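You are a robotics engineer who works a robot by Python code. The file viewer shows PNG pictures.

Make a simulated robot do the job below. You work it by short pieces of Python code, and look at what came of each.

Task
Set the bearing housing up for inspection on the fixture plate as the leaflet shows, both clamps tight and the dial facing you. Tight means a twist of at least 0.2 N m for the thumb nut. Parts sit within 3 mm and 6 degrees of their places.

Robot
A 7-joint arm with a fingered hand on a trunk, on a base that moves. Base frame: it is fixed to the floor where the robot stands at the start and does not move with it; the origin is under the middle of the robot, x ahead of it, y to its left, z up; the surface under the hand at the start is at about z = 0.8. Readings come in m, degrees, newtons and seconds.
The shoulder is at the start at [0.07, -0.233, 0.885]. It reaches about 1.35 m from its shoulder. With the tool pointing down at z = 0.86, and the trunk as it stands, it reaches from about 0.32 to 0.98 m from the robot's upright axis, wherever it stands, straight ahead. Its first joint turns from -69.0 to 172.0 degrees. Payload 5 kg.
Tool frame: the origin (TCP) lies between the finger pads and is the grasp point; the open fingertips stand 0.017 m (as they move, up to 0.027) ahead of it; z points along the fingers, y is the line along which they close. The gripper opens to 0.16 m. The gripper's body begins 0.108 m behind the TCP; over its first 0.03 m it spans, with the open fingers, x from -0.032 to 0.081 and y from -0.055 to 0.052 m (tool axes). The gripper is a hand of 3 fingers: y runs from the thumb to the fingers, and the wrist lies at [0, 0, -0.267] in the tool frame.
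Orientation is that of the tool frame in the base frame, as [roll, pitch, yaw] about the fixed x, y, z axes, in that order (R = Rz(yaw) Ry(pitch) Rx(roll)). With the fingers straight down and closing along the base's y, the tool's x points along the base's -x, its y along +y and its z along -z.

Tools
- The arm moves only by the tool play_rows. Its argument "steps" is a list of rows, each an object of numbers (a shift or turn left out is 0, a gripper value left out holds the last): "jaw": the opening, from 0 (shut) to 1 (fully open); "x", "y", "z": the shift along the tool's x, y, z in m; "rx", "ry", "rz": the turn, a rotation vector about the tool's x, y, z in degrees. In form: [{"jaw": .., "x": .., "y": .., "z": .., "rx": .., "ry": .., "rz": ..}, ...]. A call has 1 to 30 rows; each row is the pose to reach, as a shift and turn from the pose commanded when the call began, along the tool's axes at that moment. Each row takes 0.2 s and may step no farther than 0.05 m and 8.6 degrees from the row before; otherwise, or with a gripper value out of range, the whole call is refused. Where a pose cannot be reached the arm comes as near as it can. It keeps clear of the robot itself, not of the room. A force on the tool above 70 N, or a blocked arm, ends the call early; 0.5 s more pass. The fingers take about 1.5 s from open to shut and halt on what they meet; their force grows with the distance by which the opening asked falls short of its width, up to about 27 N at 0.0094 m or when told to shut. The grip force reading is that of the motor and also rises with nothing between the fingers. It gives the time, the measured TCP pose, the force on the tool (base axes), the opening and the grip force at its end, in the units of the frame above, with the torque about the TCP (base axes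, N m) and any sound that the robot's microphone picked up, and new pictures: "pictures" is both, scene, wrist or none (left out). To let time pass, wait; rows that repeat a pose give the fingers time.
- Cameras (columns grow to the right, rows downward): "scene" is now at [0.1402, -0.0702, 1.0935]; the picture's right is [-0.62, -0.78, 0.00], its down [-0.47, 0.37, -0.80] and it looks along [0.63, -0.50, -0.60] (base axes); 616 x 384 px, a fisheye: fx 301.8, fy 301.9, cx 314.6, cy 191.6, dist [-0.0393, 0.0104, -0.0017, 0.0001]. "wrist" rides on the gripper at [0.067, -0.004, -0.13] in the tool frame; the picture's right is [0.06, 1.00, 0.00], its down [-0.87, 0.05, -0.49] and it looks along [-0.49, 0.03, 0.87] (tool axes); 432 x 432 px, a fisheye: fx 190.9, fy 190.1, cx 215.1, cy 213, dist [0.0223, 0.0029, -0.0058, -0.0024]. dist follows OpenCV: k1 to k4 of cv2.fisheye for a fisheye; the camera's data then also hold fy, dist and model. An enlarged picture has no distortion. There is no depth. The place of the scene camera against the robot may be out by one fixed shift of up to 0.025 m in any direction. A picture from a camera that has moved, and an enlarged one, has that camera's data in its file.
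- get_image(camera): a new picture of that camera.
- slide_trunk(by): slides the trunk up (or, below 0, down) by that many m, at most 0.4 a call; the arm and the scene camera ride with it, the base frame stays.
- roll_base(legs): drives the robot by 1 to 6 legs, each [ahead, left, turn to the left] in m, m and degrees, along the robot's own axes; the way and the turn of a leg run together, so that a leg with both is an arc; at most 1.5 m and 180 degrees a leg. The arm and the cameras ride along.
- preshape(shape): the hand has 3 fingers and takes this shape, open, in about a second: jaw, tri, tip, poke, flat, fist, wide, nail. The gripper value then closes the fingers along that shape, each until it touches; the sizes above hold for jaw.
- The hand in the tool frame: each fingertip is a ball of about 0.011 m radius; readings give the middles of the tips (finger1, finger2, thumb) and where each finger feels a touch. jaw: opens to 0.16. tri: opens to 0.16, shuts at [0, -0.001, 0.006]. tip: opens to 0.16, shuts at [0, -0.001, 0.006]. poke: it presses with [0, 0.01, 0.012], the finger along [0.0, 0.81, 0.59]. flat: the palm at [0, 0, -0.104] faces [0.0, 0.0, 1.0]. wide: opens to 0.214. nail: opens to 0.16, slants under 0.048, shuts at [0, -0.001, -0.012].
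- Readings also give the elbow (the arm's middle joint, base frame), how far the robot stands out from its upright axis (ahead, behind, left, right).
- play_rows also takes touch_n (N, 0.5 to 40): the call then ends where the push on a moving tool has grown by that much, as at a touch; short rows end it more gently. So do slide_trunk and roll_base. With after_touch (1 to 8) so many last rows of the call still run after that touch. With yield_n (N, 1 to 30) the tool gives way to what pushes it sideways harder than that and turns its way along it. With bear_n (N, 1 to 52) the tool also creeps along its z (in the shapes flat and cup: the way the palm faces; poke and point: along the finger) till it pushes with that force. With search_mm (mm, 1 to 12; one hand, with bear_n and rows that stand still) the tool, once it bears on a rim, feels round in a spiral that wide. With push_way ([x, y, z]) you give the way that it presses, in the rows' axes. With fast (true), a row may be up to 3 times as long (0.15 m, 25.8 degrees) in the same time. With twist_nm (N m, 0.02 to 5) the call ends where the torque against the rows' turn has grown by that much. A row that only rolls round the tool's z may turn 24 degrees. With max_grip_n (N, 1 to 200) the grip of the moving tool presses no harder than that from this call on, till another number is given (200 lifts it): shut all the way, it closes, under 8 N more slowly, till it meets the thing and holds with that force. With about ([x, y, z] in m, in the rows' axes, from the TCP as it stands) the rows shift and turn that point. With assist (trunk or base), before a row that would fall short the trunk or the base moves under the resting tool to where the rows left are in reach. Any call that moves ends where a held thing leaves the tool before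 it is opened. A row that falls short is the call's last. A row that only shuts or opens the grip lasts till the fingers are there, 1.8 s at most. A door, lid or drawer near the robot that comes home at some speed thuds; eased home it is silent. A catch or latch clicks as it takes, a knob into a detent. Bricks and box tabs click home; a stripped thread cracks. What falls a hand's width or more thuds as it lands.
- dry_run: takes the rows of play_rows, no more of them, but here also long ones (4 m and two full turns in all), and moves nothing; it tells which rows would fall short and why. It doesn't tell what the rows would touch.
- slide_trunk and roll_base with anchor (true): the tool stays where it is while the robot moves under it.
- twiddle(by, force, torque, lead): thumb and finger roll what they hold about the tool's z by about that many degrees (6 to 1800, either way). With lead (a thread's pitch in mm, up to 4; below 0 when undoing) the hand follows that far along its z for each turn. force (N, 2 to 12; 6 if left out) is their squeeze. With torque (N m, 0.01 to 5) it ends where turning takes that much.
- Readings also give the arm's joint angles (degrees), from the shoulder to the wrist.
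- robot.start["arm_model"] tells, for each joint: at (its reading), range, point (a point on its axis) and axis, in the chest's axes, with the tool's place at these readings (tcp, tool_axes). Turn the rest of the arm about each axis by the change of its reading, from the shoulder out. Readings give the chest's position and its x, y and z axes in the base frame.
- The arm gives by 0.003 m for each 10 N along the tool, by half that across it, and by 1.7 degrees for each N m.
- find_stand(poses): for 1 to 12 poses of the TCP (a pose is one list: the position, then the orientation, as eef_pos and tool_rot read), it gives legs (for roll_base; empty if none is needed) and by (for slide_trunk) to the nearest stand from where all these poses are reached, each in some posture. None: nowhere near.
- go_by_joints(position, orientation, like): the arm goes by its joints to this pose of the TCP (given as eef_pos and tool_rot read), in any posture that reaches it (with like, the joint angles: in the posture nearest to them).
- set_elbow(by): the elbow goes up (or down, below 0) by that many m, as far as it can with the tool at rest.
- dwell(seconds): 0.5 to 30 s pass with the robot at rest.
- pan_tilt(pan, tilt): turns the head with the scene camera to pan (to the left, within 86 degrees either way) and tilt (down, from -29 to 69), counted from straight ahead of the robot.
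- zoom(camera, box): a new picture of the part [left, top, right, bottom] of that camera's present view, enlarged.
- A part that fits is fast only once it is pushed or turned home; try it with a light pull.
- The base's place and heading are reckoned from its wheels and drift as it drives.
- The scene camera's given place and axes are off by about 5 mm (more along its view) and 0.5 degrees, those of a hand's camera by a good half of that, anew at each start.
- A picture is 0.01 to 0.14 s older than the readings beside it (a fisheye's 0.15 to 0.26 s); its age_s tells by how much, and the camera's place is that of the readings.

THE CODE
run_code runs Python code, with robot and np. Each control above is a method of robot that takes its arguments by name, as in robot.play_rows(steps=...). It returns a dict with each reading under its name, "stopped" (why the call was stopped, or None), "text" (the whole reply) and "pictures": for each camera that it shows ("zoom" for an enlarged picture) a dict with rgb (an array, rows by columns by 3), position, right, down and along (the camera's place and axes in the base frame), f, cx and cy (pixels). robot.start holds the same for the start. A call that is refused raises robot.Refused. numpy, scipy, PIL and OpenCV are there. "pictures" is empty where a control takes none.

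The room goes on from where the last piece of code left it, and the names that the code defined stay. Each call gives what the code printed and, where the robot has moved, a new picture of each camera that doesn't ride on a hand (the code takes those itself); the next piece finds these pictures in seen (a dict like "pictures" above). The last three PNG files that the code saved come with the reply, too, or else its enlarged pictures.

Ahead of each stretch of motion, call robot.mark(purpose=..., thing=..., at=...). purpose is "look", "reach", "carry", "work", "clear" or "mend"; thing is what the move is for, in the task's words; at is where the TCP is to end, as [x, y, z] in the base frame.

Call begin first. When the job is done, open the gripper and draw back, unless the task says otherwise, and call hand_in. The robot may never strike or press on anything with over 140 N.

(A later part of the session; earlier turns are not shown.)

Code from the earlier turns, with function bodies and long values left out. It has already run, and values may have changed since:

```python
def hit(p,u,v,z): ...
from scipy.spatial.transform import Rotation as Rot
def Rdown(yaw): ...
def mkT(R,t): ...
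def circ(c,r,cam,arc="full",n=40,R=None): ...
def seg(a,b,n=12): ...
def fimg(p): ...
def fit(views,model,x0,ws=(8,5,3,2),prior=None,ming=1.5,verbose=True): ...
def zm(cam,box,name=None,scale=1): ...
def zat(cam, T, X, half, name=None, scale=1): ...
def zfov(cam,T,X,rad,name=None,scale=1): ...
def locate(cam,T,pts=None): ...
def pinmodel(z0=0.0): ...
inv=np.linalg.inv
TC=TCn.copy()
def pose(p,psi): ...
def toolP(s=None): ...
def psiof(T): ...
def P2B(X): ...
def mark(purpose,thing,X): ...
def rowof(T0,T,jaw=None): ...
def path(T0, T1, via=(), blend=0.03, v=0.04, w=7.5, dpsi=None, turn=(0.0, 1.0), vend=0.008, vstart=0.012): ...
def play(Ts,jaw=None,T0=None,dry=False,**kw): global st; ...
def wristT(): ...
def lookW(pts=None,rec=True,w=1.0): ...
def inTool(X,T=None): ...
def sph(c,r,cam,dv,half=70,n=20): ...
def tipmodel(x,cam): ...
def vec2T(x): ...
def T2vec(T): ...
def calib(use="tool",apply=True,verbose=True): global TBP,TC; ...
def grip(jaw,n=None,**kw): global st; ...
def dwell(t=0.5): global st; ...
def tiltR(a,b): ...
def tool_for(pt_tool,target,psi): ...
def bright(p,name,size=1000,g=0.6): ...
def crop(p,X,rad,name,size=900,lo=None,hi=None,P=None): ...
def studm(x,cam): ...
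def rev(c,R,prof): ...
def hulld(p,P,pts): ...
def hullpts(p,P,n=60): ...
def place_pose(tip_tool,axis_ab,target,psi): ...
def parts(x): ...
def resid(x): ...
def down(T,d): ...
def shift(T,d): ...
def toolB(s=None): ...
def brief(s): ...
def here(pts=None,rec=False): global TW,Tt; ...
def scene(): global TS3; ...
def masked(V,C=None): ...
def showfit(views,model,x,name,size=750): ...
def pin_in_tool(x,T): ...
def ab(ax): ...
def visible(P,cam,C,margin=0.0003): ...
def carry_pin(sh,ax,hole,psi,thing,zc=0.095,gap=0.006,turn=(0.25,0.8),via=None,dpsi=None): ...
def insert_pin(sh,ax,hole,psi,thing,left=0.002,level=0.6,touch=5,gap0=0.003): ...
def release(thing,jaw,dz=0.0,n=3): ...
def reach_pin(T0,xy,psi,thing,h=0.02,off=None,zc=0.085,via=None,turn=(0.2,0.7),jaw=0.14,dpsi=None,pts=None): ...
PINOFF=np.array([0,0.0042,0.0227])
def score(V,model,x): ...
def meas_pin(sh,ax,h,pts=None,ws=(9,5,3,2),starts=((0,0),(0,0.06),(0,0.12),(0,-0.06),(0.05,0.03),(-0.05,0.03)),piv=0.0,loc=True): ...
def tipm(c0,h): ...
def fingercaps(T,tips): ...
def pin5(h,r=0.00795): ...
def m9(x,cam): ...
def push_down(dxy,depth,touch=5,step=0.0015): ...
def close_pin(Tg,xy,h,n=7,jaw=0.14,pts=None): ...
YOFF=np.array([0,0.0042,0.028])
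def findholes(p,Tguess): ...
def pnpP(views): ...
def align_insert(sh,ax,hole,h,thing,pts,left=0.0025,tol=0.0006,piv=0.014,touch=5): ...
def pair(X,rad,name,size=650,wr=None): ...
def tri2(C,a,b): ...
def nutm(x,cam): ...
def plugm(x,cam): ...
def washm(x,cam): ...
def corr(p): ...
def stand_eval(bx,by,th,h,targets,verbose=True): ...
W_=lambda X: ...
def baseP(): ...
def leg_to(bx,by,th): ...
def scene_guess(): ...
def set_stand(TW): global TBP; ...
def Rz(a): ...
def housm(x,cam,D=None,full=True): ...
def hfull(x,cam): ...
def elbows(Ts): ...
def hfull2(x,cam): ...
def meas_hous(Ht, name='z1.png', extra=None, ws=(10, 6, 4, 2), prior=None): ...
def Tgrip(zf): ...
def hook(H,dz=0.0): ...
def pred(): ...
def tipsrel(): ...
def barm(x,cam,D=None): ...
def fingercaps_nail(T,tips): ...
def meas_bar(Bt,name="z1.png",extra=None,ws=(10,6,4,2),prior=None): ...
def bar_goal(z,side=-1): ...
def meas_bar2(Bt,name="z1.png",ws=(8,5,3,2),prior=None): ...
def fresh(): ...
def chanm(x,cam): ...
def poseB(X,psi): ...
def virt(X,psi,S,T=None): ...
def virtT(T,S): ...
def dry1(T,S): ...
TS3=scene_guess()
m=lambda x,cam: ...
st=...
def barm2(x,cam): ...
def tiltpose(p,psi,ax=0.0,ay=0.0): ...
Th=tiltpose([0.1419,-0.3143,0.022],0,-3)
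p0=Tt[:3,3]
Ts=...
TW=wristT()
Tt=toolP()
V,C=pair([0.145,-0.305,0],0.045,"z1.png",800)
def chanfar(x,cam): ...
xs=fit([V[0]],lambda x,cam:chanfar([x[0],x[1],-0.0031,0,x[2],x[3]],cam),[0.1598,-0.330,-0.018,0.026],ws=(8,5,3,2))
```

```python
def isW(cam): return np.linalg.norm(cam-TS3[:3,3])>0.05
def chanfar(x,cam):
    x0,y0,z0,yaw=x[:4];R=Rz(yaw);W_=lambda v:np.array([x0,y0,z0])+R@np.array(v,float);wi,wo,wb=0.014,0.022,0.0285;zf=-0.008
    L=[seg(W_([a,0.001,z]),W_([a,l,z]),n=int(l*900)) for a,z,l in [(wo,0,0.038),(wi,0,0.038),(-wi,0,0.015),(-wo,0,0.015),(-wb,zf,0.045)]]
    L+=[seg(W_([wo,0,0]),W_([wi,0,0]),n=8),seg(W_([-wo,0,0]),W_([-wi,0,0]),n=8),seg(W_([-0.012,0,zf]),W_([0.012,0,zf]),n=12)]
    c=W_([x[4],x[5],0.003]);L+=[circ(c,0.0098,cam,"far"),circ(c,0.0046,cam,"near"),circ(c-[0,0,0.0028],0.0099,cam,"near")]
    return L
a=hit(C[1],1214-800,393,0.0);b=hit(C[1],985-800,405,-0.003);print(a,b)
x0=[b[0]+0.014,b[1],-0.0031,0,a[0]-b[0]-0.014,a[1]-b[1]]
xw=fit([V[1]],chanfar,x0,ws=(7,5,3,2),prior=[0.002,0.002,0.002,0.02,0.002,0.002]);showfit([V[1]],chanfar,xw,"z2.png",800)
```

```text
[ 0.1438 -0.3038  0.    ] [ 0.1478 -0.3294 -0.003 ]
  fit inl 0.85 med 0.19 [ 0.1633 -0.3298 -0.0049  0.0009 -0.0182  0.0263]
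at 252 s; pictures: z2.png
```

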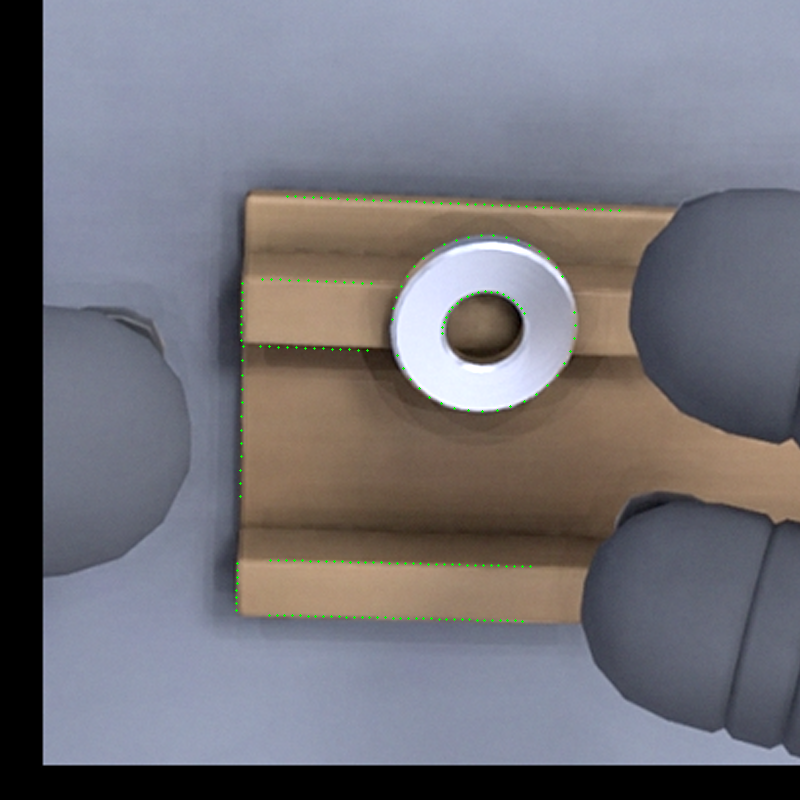

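```python
print(PINOFF,YOFF)
def chanloc(name="z1.png",wpos=(-0.018,0.026),ws=(9,6,3,2),off=None):
    global TW,Tt
    fresh();TW=wristT()
    if off is not None: TW=shift(TW,off)
    Tt=TW@inv(TC);Vw=masked([zfov("wrist",TW,[0.15,-0.312,0],0.045)],fingercaps_nail(Tt,st["fingertips"]))
    x=fit(Vw,chanfar,[0.1598,-0.3298,-0.0031,0,*wpos],ws=ws,prior=[0.002,0.002,0.002,0.02,0.002,0.002]);showfit(Vw,chanfar,x,name,800)
    D=mkT(np.eye(3),[0.1598,-0.3298,-0.0031])@inv(mkT(Rz(x[3]),x[:3]));TW=D@TW;Tt=TW@inv(TC)
    print("tool",Tt[:3,3],psiof(Tt),"minus reading",(Tt[:3,3]-toolP()[:3,3])*1000,"washer",0.1598+x[4],-0.3298+x[5]);return x
D=mkT(np.eye(3),[0.1598,-0.3298,-0.0031])@inv(mkT(Rz(xw[3]),xw[:3]));TW=D@TW;Tt=TW@inv(TC);offW=Tt[:3,3]-toolP()[:3,3];print(Tt[:3,3],offW)
Tg=tiltpose([0.1418+PINOFF[0],-0.3144,0.0],0,-3)
Ts=path(Tt,Tg,v=0.007,vstart=0.005,vend=0.003);play(Ts,T0=Tt);dwell()
xw=chanloc(off=offW)
```

```text
[0.     0.0042 0.0227] [0.     0.0042 0.028 ]
[ 0.138  -0.3157  0.0233] [-0.0034 -0.      0.0018]
t 253.2 P [ 0.1459 -0.3131 -0.0022] psi 0.1 tilt [0.   2.98] F [-0.6  1.  -0.7] M [-0.07  0.01 -0.01] w 0.0348 grip 0.1 q [ 151   52 -138  113  -79   34   40] STOP: None
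t 253.7 P [ 0.1459 -0.3132 -0.0023] psi 0.1 tilt [0.04 3.01] F [-0.3 -0.2  0. ] M [ 0.   -0.02  0.  ] w 0.0348 grip 0.1 q [ 151   52 -138  113  -79   34   40] STOP: None
  fit inl 0.86 med 0.19 [ 0.1597 -0.3287 -0.0032  0.003  -0.0182  0.0263]
tool [ 0.1427 -0.3143 -0.0003] -0.024579416452766713 minus reading [-3.2803 -1.0689  1.9354] washer 0.14163102543336428 -0.30347434514887695
at 254 s; pictures: scene, z1.png
```

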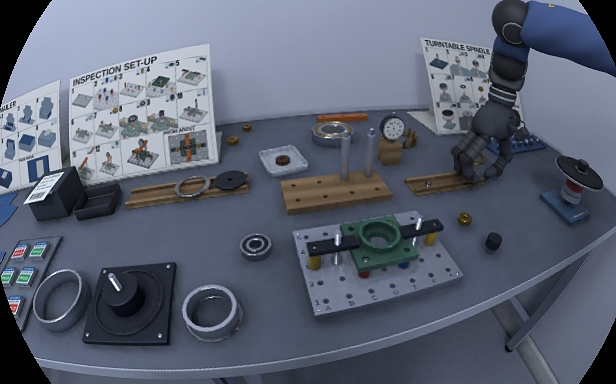

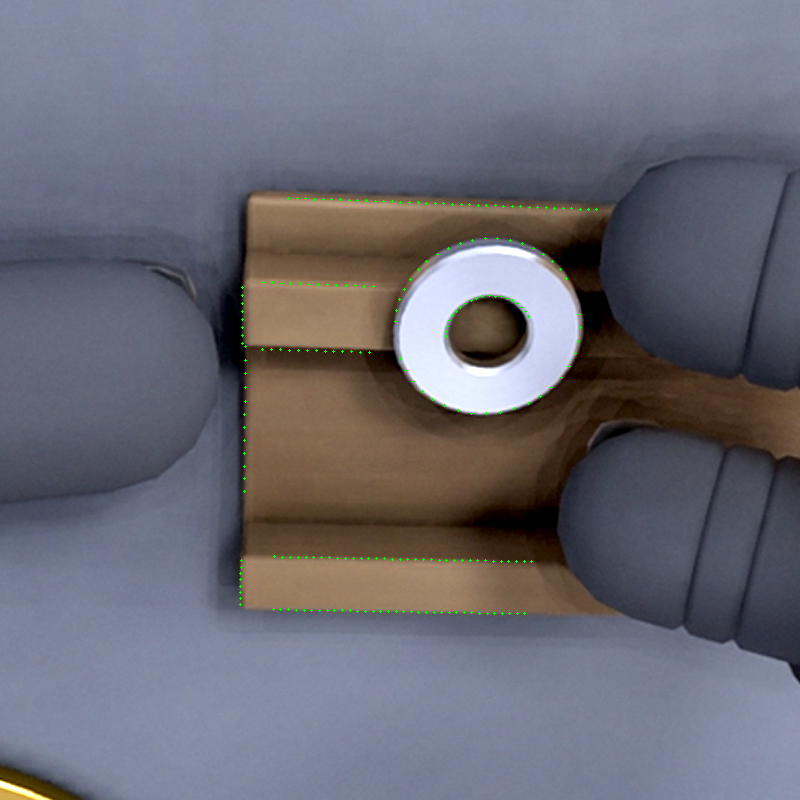

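```python
offW=Tt[:3,3]-toolP()[:3,3]
Ts=[shift(Tt,[-0.0008,0,-z]) for z in (0.002,0.0045,0.007,0.0088)]
play(Ts,T0=Tt,touch_n=2.5);dwell();print(st["fingertips"])
xw=chanloc(off=offW);scene();V,C=pair([0.145,-0.31,0],0.04,"z2.png",800)
```

```text
t 254.8 P [ 0.1453 -0.3135 -0.0103] psi 0.1 tilt [0.05 3.03] F [-0.6  0.5  0.4] M [ 0.03 -0.01  0.  ] w 0.0348 grip 0.0 q [ 150   52 -138  114  -79   34   41] STOP: None
t 255.3 P [ 0.1453 -0.3135 -0.0102] psi 0.1 tilt [0.05 3.03] F [ 0.2  0.1 -0.1] M [0.01 0.01 0.02] w 0.0348 grip 0.1 q [ 150   52 -138  114  -79   34   41] STOP: None
[[0.0164, 0.0297, -0.0119], [-0.0155, 0.0289, -0.0124], [-0.0004, -0.0297, -0.0134]]
  fit inl 0.86 med 0.16 [ 0.1605 -0.3296 -0.0021  0.002  -0.0181  0.0262]
tool [ 0.1414 -0.3147 -0.0092] 0.014330797030847284 minus reading [-3.9429 -1.2034  0.9501] washer 0.1416520766194784 -0.3035549008462681
scene located: rms mm 0.057 n 23
at 255 s; pictures: scene, z1.png, z2.png
```

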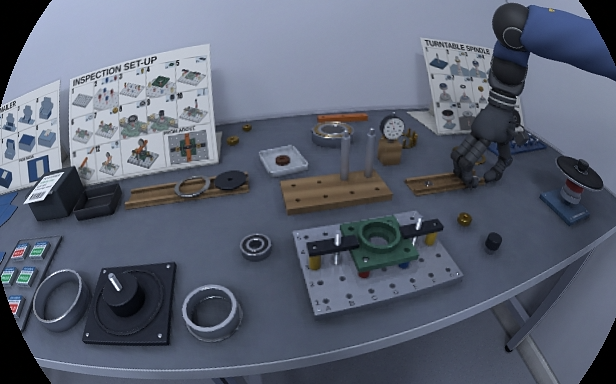

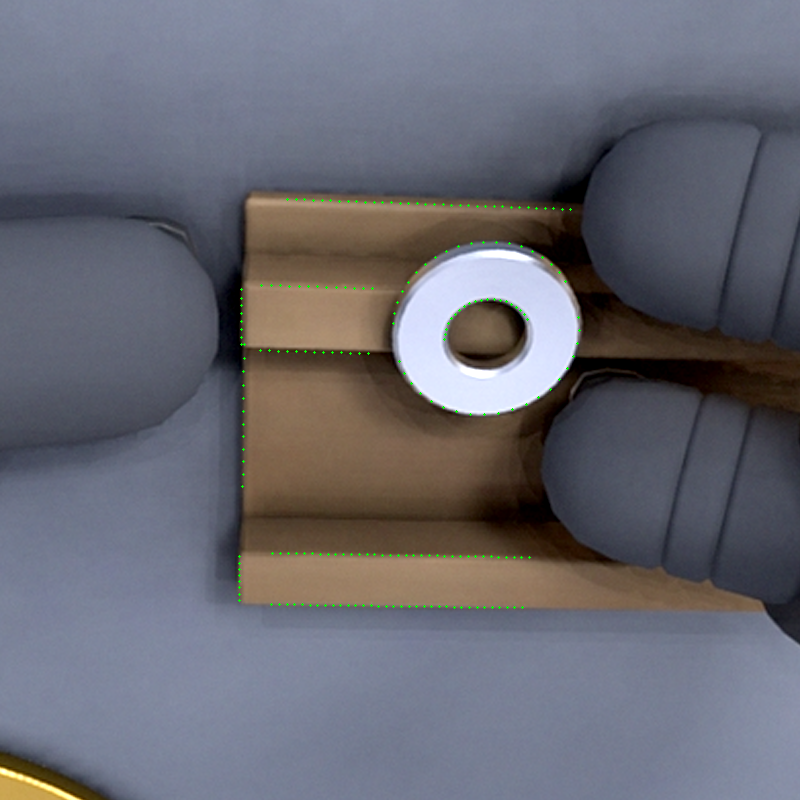

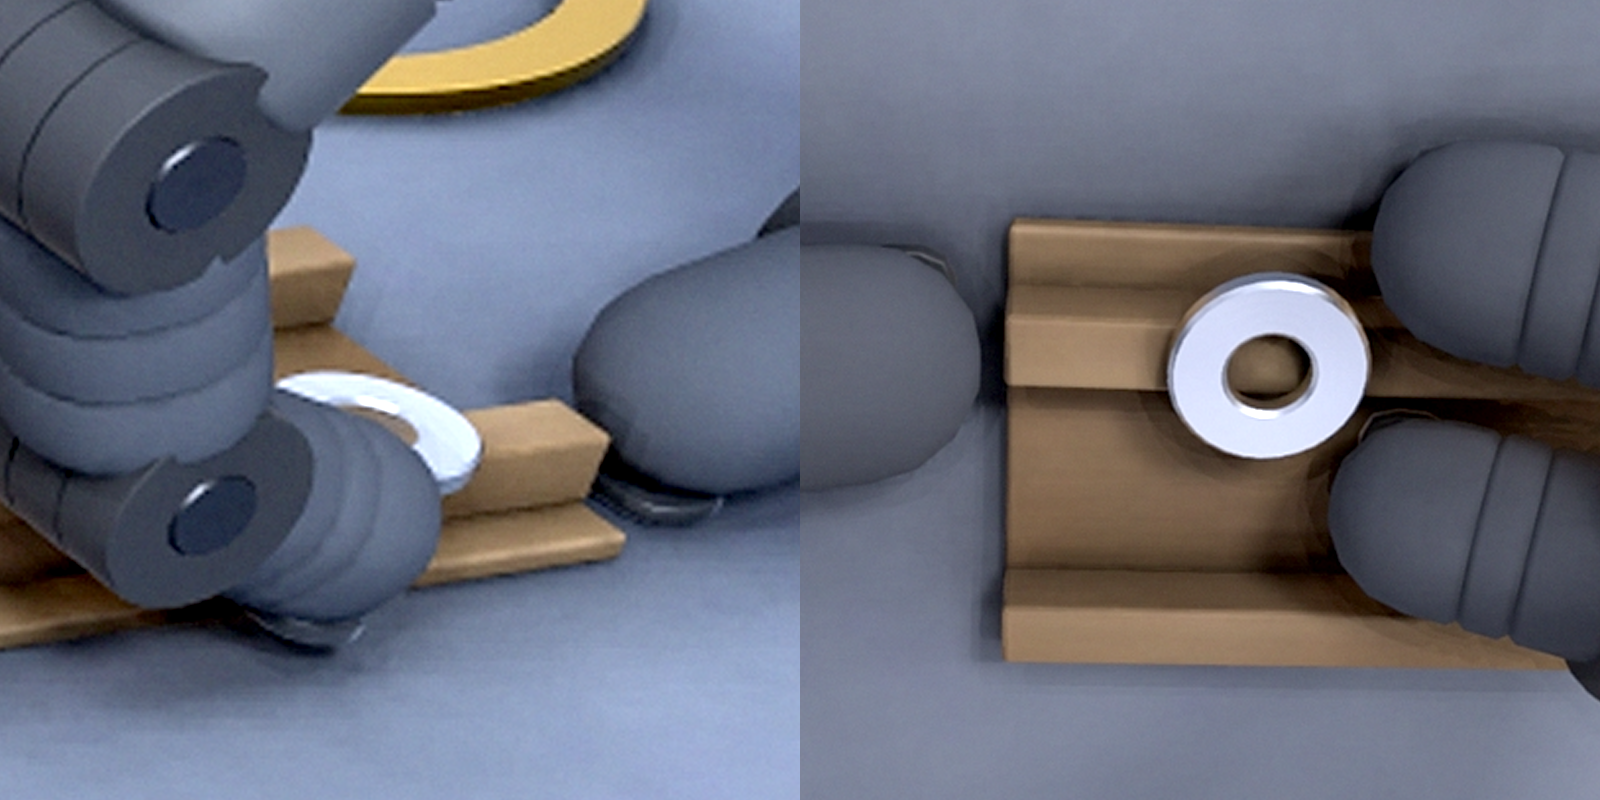

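```python
offW=Tt[:3,3]-toolP()[:3,3]
Ts=[shift(Tt,[0.0003,-y,0]) for y in (0.003,0.006,0.009,0.0115,0.0115)]
play(Ts,[None,None,None,None,0],T0=Tt,max_grip_n=4);dwell();print(st["fingertips"])
fresh();TW=shift(wristT(),offW);Tt=TW@inv(TC);V,C=pair([0.145,-0.32,0],0.04,"z2.png",800)
```

```text
t 258.0 P [ 0.1449 -0.3241 -0.0117] psi 0.1 tilt [0.02 3.03] F [-0.1  0.2  0.7] M [ 0.03  0.04 -0.02] w 0.0092 grip 3.8 q [ 151   53 -139  113  -79   33   39] STOP: None
    ['touch: [[0.0084, 0.0082, -0.0121], [-0.0086, 0.0084, -0.0118], [-0.0001, -0.0078, -0.0129]]']
t 258.5 P [ 0.1449 -0.3241 -0.0117] psi 0.1 tilt [0.02 3.03] F [-0.1  0.  -0.2] M [ 0.01 -0.01 -0.01] w 0.0086 grip 4.3 q [ 151   53 -139  113  -79   33   39] STOP: None
    ['touch: [[0.0083, 0.0081, -0.0118], [-0.0084, 0.0085, -0.0117], [-0.0001, -0.0083, -0.0129]]']
[[0.0149, 0.014, -0.0121], [-0.0151, 0.0136, -0.0121], [0.0007, -0.018, -0.0145]]
at 259 s; pictures: scene, z2.png
```

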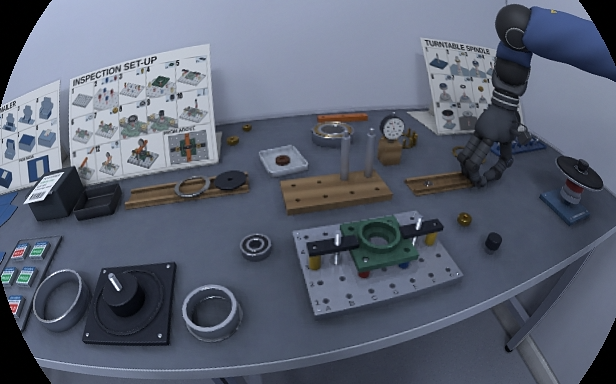

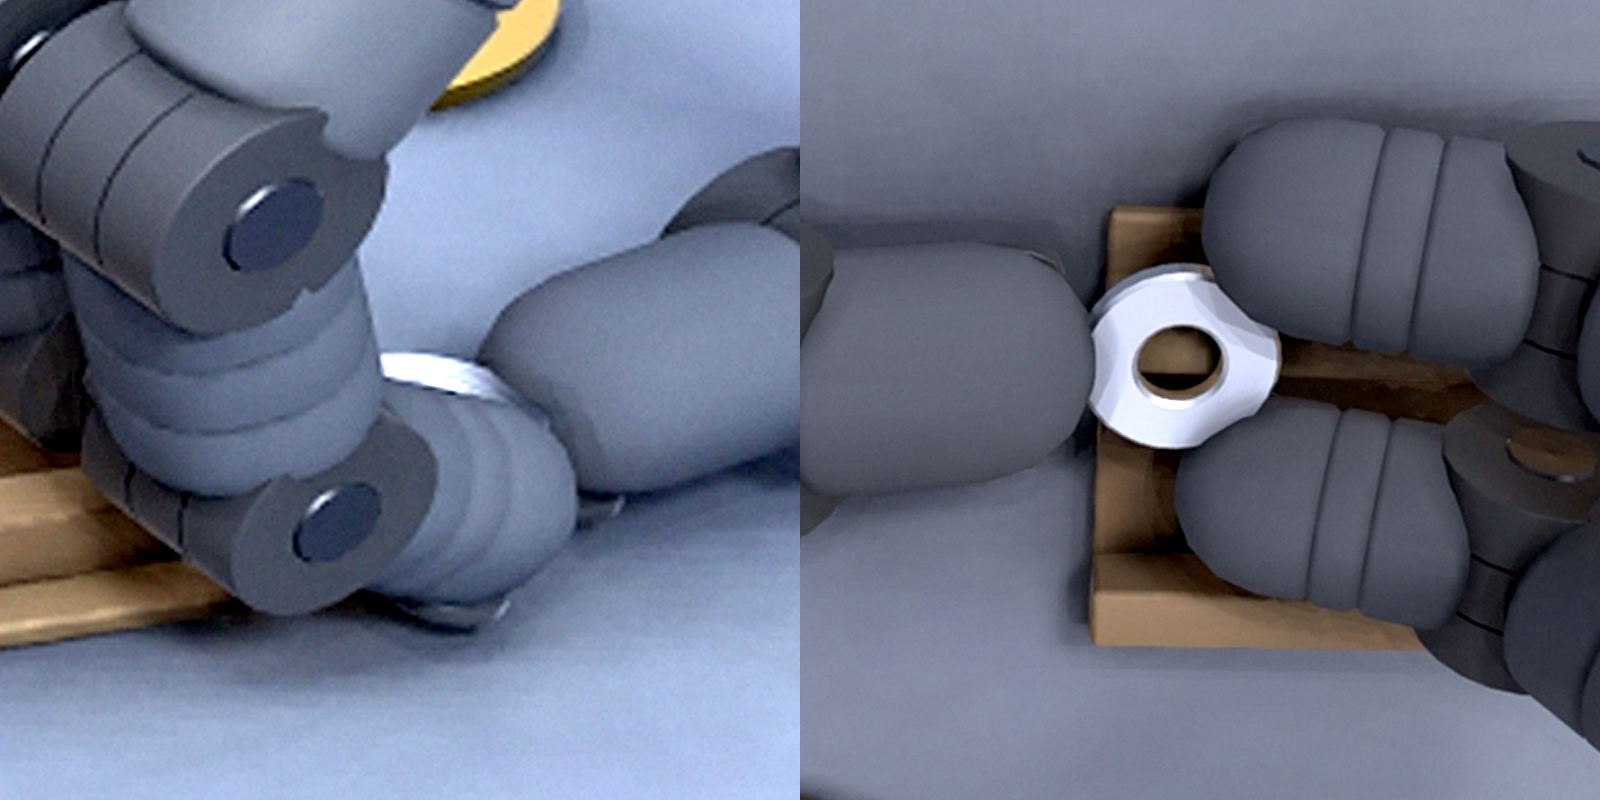

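```python
def wash5(x,cam):
    R=tiltR(x[3],x[4]);c=np.array(x[:3]);u=R[:,2]
    return [circ(c-u*0.0002,0.0099,cam,"far",R=R,n=70),circ(c-u*0.0002,0.0045,cam,"near",R=R,n=50),circ(c-u*0.0027,0.0099,cam,"near",R=R,n=70),circ(c-u*0.0027,0.0045,cam,"far",R=R,n=24)]
def meas_ring(model,c,ax,name="z1.png",cams=("wrist","scene"),ws=(9,6,4,2),prior=(0.003,0.003,0.002,0.04,0.04),rad=0.02,caps=None):
    # c, ax: centre of the top face and upward axis, tool frame
    cP=(Tt@np.r_[c,1])[:3];u=Tt[:3,:3]@ax
    V=[zfov(k,TW if k=="wrist" else TS3,cP,rad if k=="wrist" else max(rad,0.035)) for k in cams]
    masked(V,(caps or fingercaps_nail)(Tt,st["fingertips"]))
    x=fit(V,model,np.r_[cP,ab(u)],ws=ws,prior=prior);showfit(V,model,x,name,700)
    c=(inv(Tt)@np.r_[x[:3],1])[:3];ax=Tt[:3,:3].T@tiltR(x[3],x[4])[:,2]
    print("top centre in P",x[:3],"tilt",np.degrees(x[3:5]).round(1),"in tool",c,ax);return c,ax
def ring_goal(c,ax,target,psi):
    R0=Rdown(psi);u=R0@ax;v=np.cross(u,[0,0,1.]);s=np.linalg.norm(v)
    R=(Rot.from_rotvec(v/s*np.arcsin(s)).as_matrix() if s>1e-9 else np.eye(3))@R0
    return mkT(R,np.array(target)-R@c)
wc=(inv(Tt)@[0.1418,-0.3225,0.0,1])[:3];wax=Tt[:3,:3].T@np.array([0,0,1.]);print(wc,wax)
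wc,wax=meas_ring(wash5,np.array([0,0.002,-0.0115]),wax,cams=("wrist",))
Tg=ring_goal(wc,wax,[0,0.06,0.067],0);print(Tg[:3,3])
p0=Tt[:3,3]
Ts=path(Tt,Tg,via=[[p0[0],p0[1],0.07],[0.02,-0.08,0.095],[Tg[0,3],Tg[1,3]-0.01,0.088]],blend=0.05,v=0.03,vstart=0.005,vend=0.003)
play(Ts,T0=Tt,dry=True)
```

```text
[-0.0008  0.0034 -0.0106] [-0.0005  0.0529 -0.9986]
  fit inl 0.66 med 0.30 [ 0.1415 -0.3226 -0.0009  0.0211  0.0239]
top centre in P [ 0.1415 -0.3226 -0.0009] tilt [1.2 1.4] in tool [-0.0005  0.0032 -0.0097] [-0.0217  0.0767 -0.9968]
[-0.0003  0.0575  0.0571]
19 every row is in reach
fingertips at the last pose, as now bent (base frame): [[0.557, 0.095, 0.883], [0.581, 0.077, 0.883], [0.55, 0.061, 0.883]]
at 259 s; pictures: scene, z1.png
```

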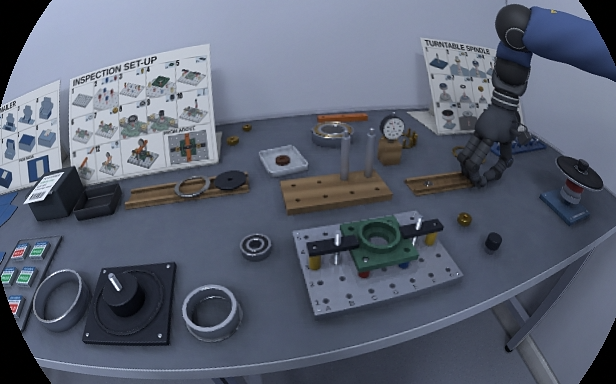

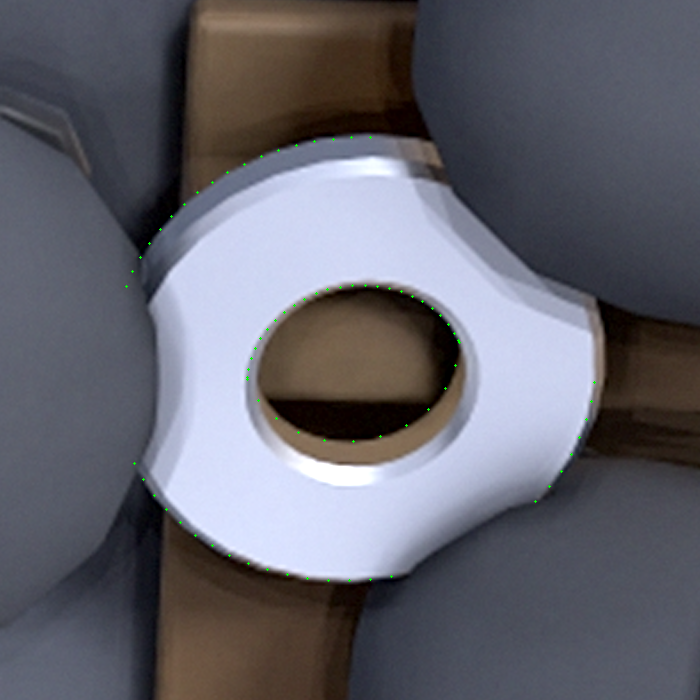

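```python
wc=np.array([0,0.003,-0.0106]);wax=np.array([0,0.0529,-0.9986])
Tg=ring_goal(wc,wax,[0,0.06,0.0675],0)
mark("carry","washer",Tg[:3,3]-[0,0,0.016])
Ts=path(Tt,Tg,via=[[p0[0],p0[1],0.075],[0.02,-0.08,0.098],[Tg[0,3],Tg[1,3],0.098]],blend=0.04,v=0.03,vstart=0.005,vend=0.003)
play(Ts,T0=Tt);dwell();print(st["fingertips"])
fresh();CPTS=[([-0.05,0.03,0],0.09),([-0.05,-0.04,0],0.07),([0.05,0.03,0],0.08)]
here(CPTS,True);scene();wc,wax=meas_ring(wash5,wc,wax)
```

```text
t 262.8 P [0.0058 0.059  0.0583] psi -0.5 tilt [-0.2   2.98] F [ 0.2 -0.3  0. ] M [ 0.03 -0.    0.04] w 0.0075 grip 4.3 q [ 147   34 -104  136  -63   46   99] STOP: None
    ['touch: [[0.0084, 0.0079, -0.012], [-0.0075, 0.0067, -0.0122], [-0.0001, -0.0078, -0.0126]]']
t 263.3 P [0.006  0.0591 0.0587] psi -0.4 tilt [-0.15  3.04] F [-0.2  0.1  0.3] M [ 0.03 -0.02 -0.03] w 0.0075 grip 4.0 q [ 147   34 -104  135  -63   46   99] STOP: None
    ['touch: [[0.0084, 0.0081, -0.0118], [-0.0084, 0.0073, -0.0117], [0.0003, -0.0079, -0.0126]]']
[[0.0147, 0.0126, -0.0119], [-0.0151, 0.0136, -0.0121], [-0.0003, -0.0186, -0.0136]]
wrist located: rms mm 0.070 n 16
   tool (camera) [0.0056 0.0578 0.0571] psi -0.45 tilt [-0.18  2.95] minus reading mm [-0.4 -1.3 -1.6]
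scene located: rms mm 0.067 n 20
  fit inl 0.39 med 0.57 [0.005  0.0605 0.0685 0.0219 0.035 ]
top centre in P [0.005  0.0605 0.0685] tilt [1.3 2. ] in tool [ 0.0006  0.0033 -0.0112] [-0.018   0.0864 -0.9961]
at 263 s; pictures: scene, z1.png
```

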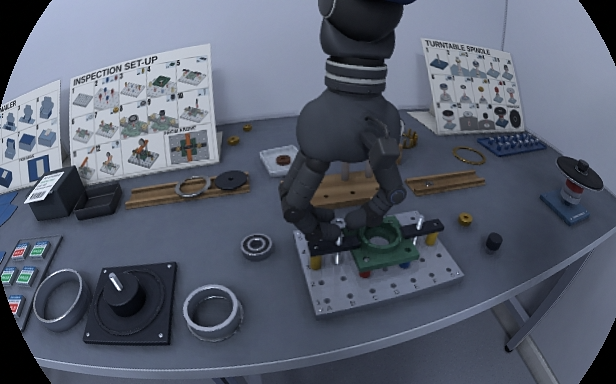

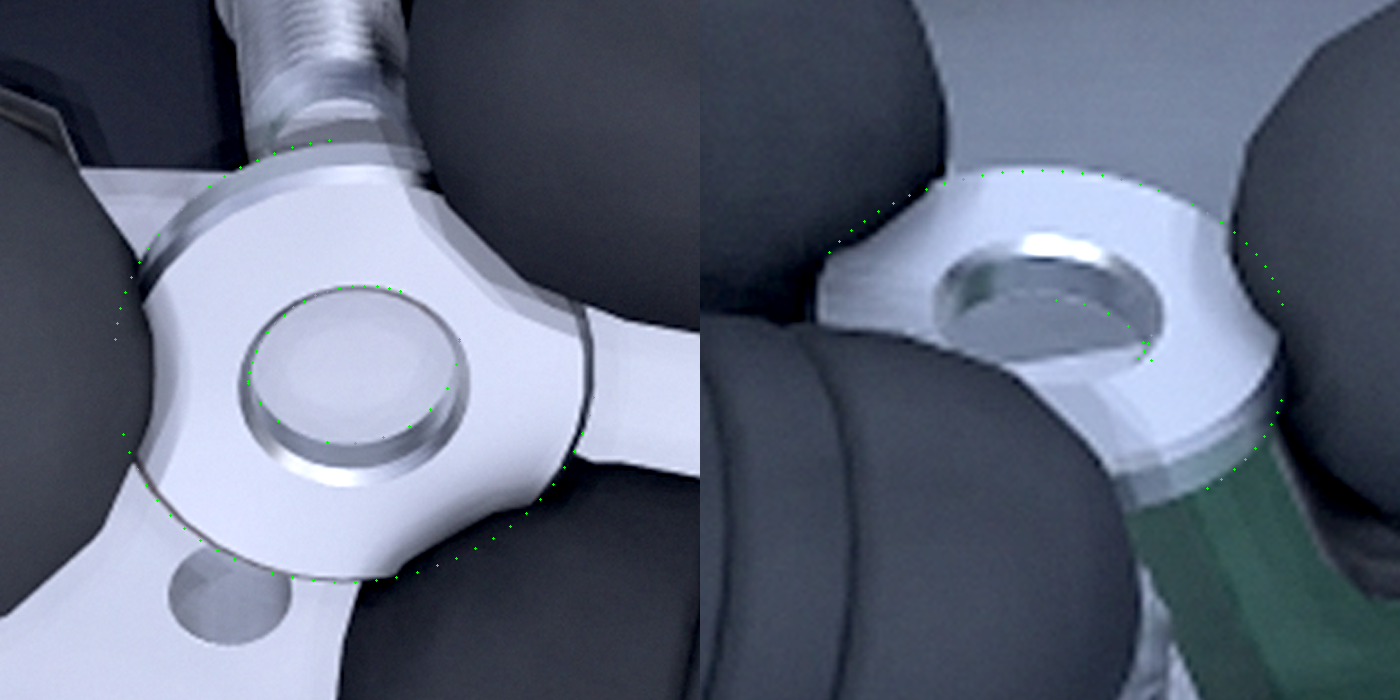

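```python
cP=(Tt@np.r_[wc,1])[:3]
T1=shift(Tt,np.array([0,0.06,0.0635])-cP)
play([shift(Tt,(T1[:3,3]-Tt[:3,3])*[0.65,0.65,0.3]),T1],T0=Tt);dwell()
fresh();here(CPTS,True);scene();wc,wax=meas_ring(wash5,wc,wax)
```

```text
t 264.2 P [-0.0008  0.0585  0.0531] psi -0.4 tilt [-0.06  3.  ] F [ 0.2 -0.1 -0.4] M [-0.01  0.01 -0.02] w 0.0075 grip 4.2 q [ 148   34 -104  136  -62   45  100] STOP: None
    ['touch: [[0.0083, 0.0084, -0.0121], [-0.0085, 0.0064, -0.0117], [0.0, -0.0082, -0.0122]]']
t 264.7 P [-0.0005  0.0582  0.0528] psi -0.4 tilt [-0.11  3.05] F [-0.  -0.  -0.1] M [-0.01  0.01  0.02] w 0.0075 grip 3.8 q [ 148   34 -104  136  -62   46  100] STOP: None
    ['touch: [[0.0078, 0.008, -0.0116], [-0.0085, 0.0071, -0.0123], [0.0007, -0.0077, -0.0126]]']
wrist located: rms mm 0.041 n 17
   tool (camera) [-0.0005  0.0575  0.0525] psi -0.43 tilt [-0.    3.04] minus reading mm [ 0.  -0.8 -0.3]
scene located: rms mm 0.059 n 18
  fit inl 0.37 med 0.73 [-0.0009  0.0601  0.0636  0.0203  0.0303]
top centre in P [-0.0009  0.0601  0.0636] tilt [1.2 1.7] in tool [ 0.0004  0.0033 -0.011 ] [-0.0197  0.0834 -0.9963]
at 265 s; pictures: scene, z1.png
```

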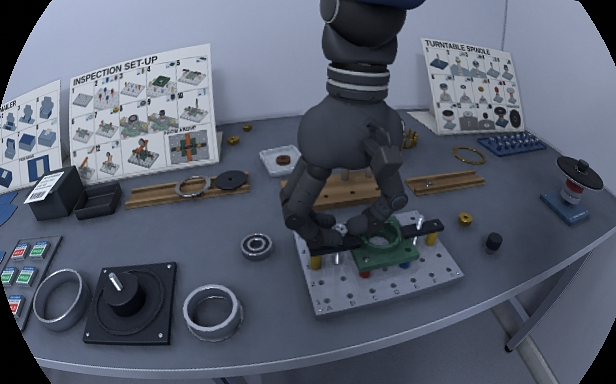

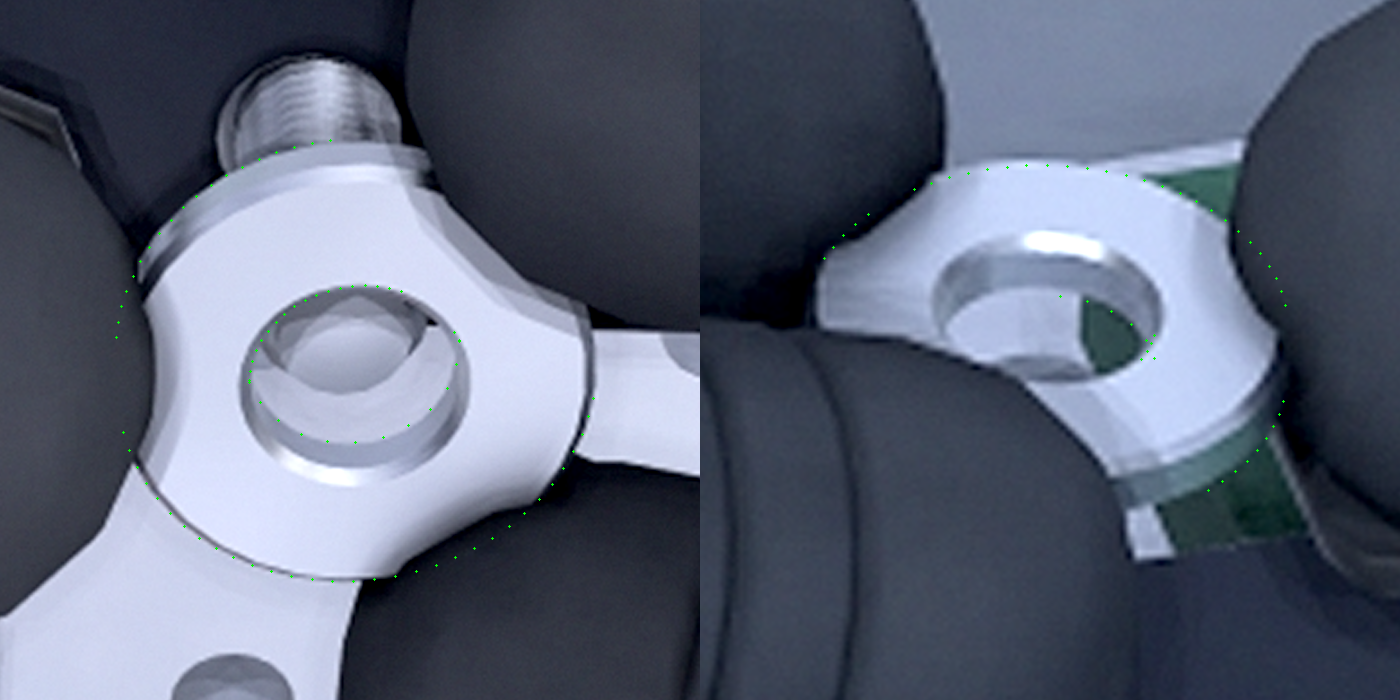

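```python
push_down([0.0008,-0.0001],0.0105,touch=2.5,step=0.002)
fresh();here(CPTS,True);scene();wc,wax=meas_ring(wash5,wc,wax)
```

```text
t 266.4 P [0.0019 0.0581 0.0431] psi -0.4 tilt [-0.08  3.03] F [-0.6  0.1  0. ] M [-0.02  0.03 -0.01] w 0.0076 grip 4.2 q [ 147   34 -104  137  -62   44  101] STOP: None
    ['touch: [[0.0091, 0.0078, -0.0111], [-0.0078, 0.0073, -0.0116], [-0.0001, -0.0078, -0.0122]]']
t 266.9 P [0.0019 0.0581 0.0432] psi -0.4 tilt [-0.06  3.04] F [0.1 0.2 0.3] M [ 0.    0.   -0.01] w 0.0076 grip 3.7 q [ 147   34 -104  137  -62   44  101] STOP: None
    ['touch: [[0.0076, 0.0083, -0.0121], [-0.0082, 0.0071, -0.0125], [-0.0001, -0.0071, -0.0118]]']
wrist located: rms mm 0.028 n 17
   tool (camera) [0.0008 0.0575 0.0419] psi -0.45 tilt [-0.04  3.  ] minus reading mm [-1.  -0.6 -1.3]
scene located: rms mm 0.070 n 18
  fit inl 0.35 med 0.80 [0.0004 0.0601 0.0531 0.0741 0.0375]
top centre in P [0.0004 0.0601 0.0531] tilt [4.2 2.1] in tool [ 0.0005  0.0032 -0.0111] [-0.0726  0.0902 -0.9933]
at 267 s; pictures: scene, z1.png
```

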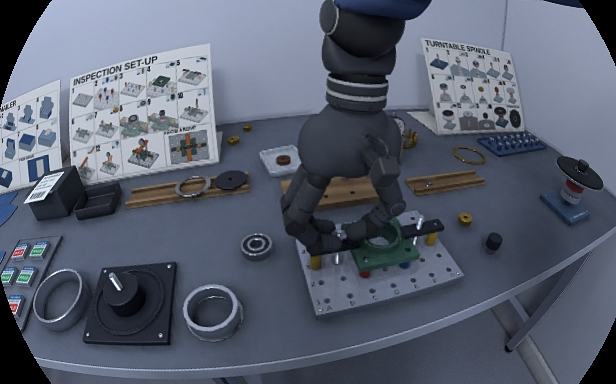

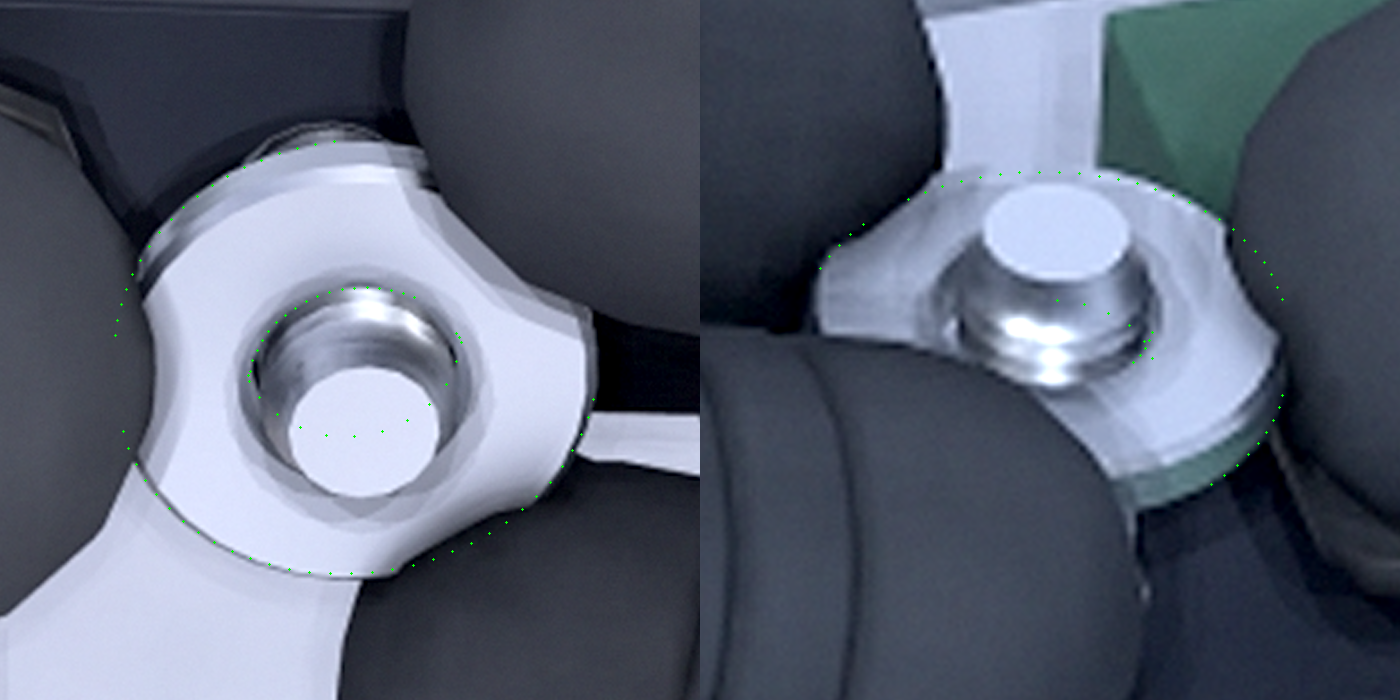

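```python
mark("clear","washer",Tt[:3,3]+[0,0,0.055])
T1=shift(Tt,[0,0.0008,0.0015])
play([T1,T1],[0.11,0.11],T0=Tt);dwell();fresh();here(CPTS,True);V,C=pair([0,0.06,0.045],0.025,"z1.png",700)
```

```text
t 267.8 P [0.0008 0.0591 0.0451] psi -0.4 tilt [-0.16  3.07] F [-0.6  0.3 -1.4] M [-0.   -0.01 -0.01] w 0.0137 grip 0.0 q [ 147   34 -104  137  -62   44  101] STOP: None
t 268.3 P [0.0007 0.0591 0.0451] psi -0.4 tilt [-0.17  3.06] F [ 0.2  0.1 -0.2] M [-0.01  0.02  0.02] w 0.0159 grip 0.0 q [ 147   34 -104  137  -62   44  101] STOP: None
wrist located: rms mm 0.043 n 18
   tool (camera) [0.0008 0.0577 0.0433] psi -0.45 tilt [0.01 2.99] minus reading mm [ 0.1 -1.4 -1.7]
at 268 s; pictures: scene, z1.png
```

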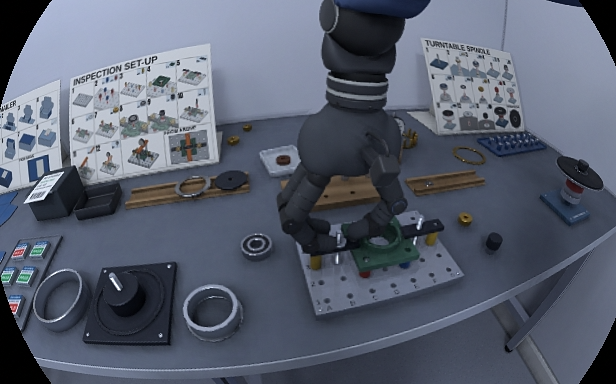

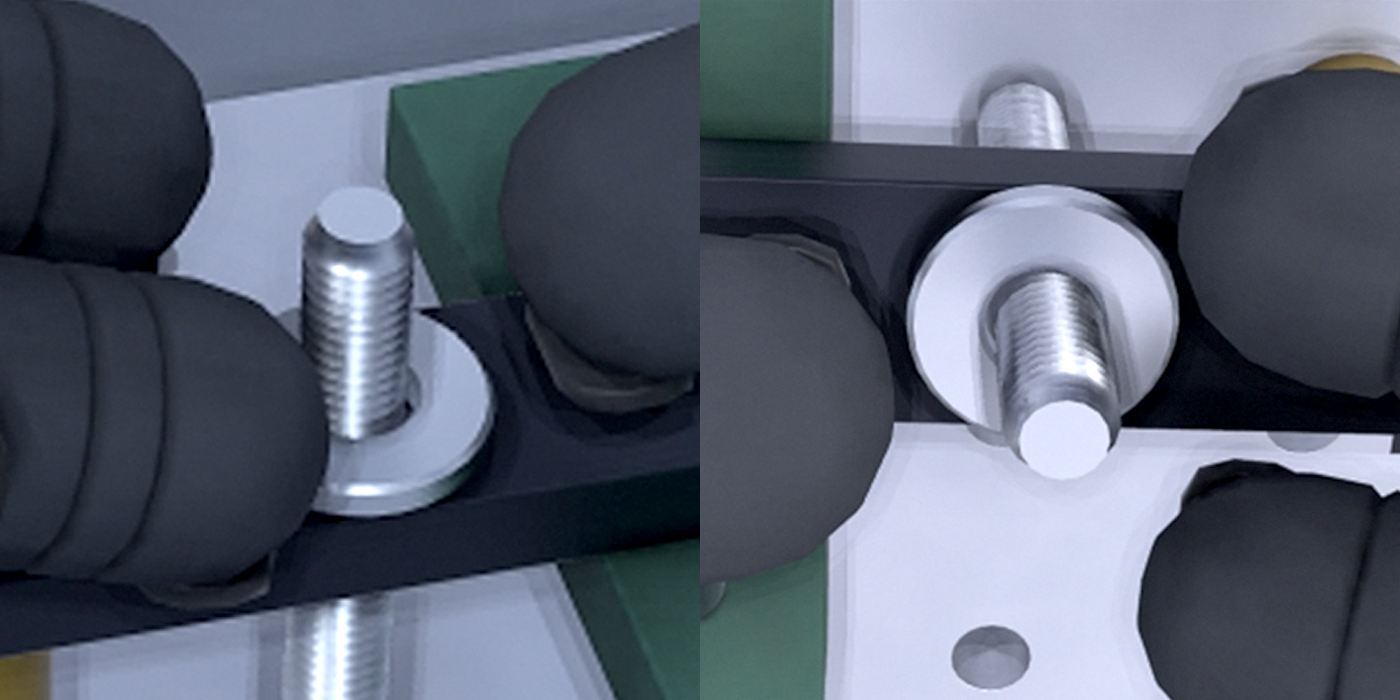

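```python
scene();Xk=(Tt@[0.005,-0.035,-0.018,1])[:3];V,C=pair(Xk,0.035,"z1.png",800);print(st["fingertips"])
```

```text
scene located: rms mm 0.070 n 18
[[0.0148, 0.0187, -0.0119], [-0.0146, 0.0191, -0.0103], [-0.0002, -0.0208, -0.0117]]
at 268 s; pictures: z1.png
```

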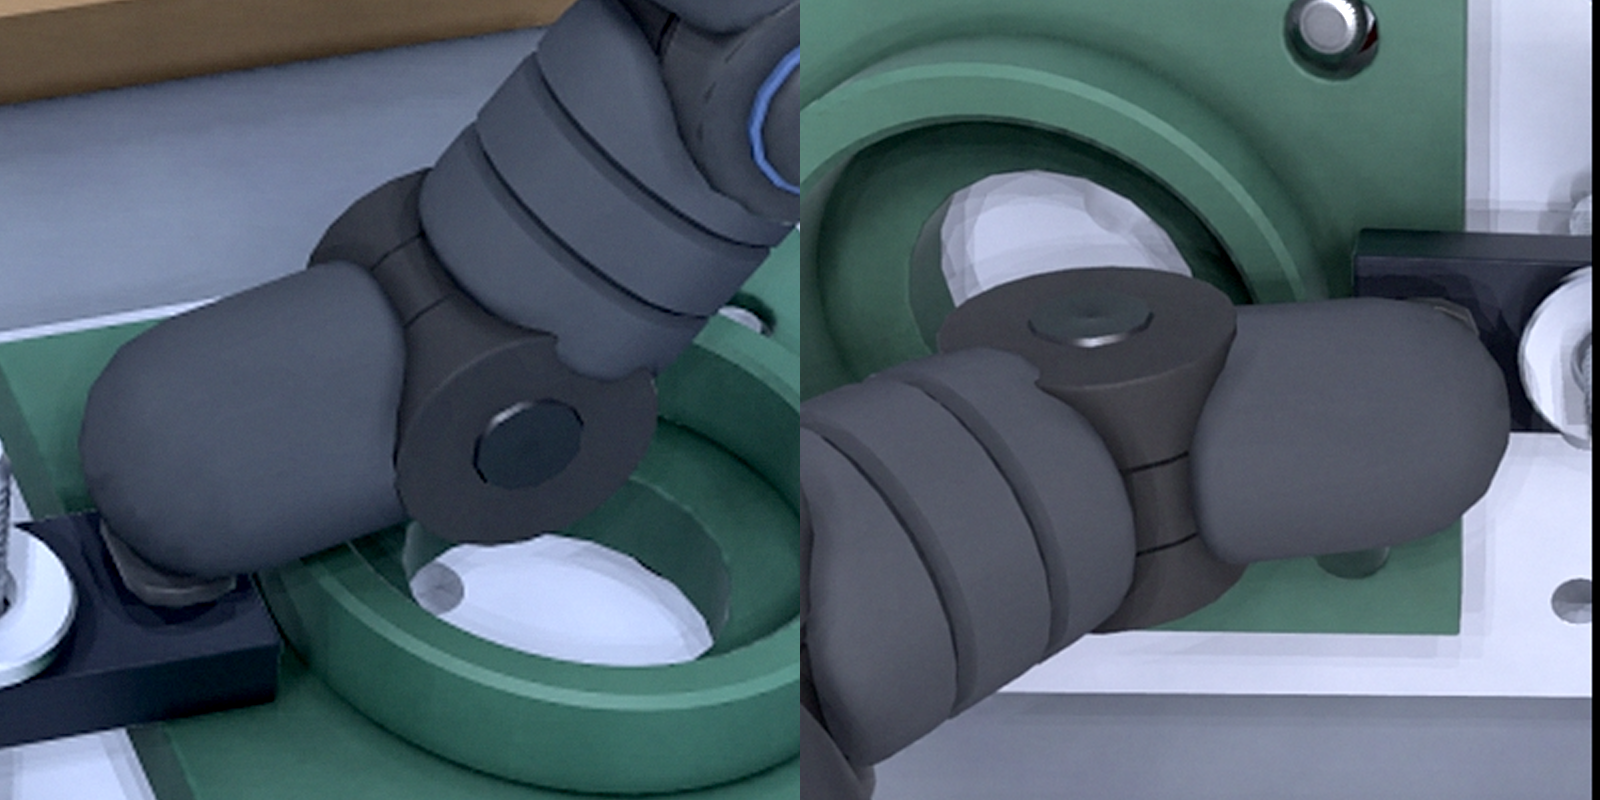

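```python
Xd,e=tri2(C,(528,444),(1090,316));print("knuckle disc",inTool(Xd,Tt),e)
# capsule fit of the thumb's last link: ball centre, axis slope, radius
def thumbm(x,cam):
    c=(Tt@np.r_[x[:3],1])[:3];d=Tt[:3,:3]@np.array([0,-np.cos(x[3]),-np.sin(x[3])]);r=x[4]
    v=cam-c;D=np.linalg.norm(v);v/=D;e1=d-(d@v)*v;e1/=np.linalg.norm(e1);e2=np.cross(v,e1)
    a=np.linspace(np.pi/2,3*np.pi/2,30);k=np.sqrt(1-(r/D)**2)
    P=c+v*r*r/D+r*k*(np.outer(np.cos(a),e1)+np.outer(np.sin(a),e2));Tn=np.outer(-np.sin(a),e1)+np.outer(np.cos(a),e2)
    L=[(P,Tn)]
    for s in (1,-1): L.append(seg(c+v*r*r/D+s*r*k*e2,c+v*r*r/D+s*r*k*e2+d*0.014,n=14))
    return L
x=fit(V,thumbm,[0,-0.0208,-0.011,0.35,0.0115],ws=(10,6,3,2));showfit(V,thumbm,x,"z1.png",700);print(np.degrees(x[3]))
Xn,e=tri2(C,(183,608),(1440,297));print("nail side",inTool(Xn,Tt),e)
```

```text
knuckle disc [ 0.0131 -0.0434 -0.0189] 0.08
  fit inl 0.72 med 0.50 [ 0.0003 -0.0201 -0.0113  0.2996  0.0117]
17.16509418234365
nail side [ 0.0078 -0.0162  0.0008] 0.06
at 268 s; pictures: z1.png
```

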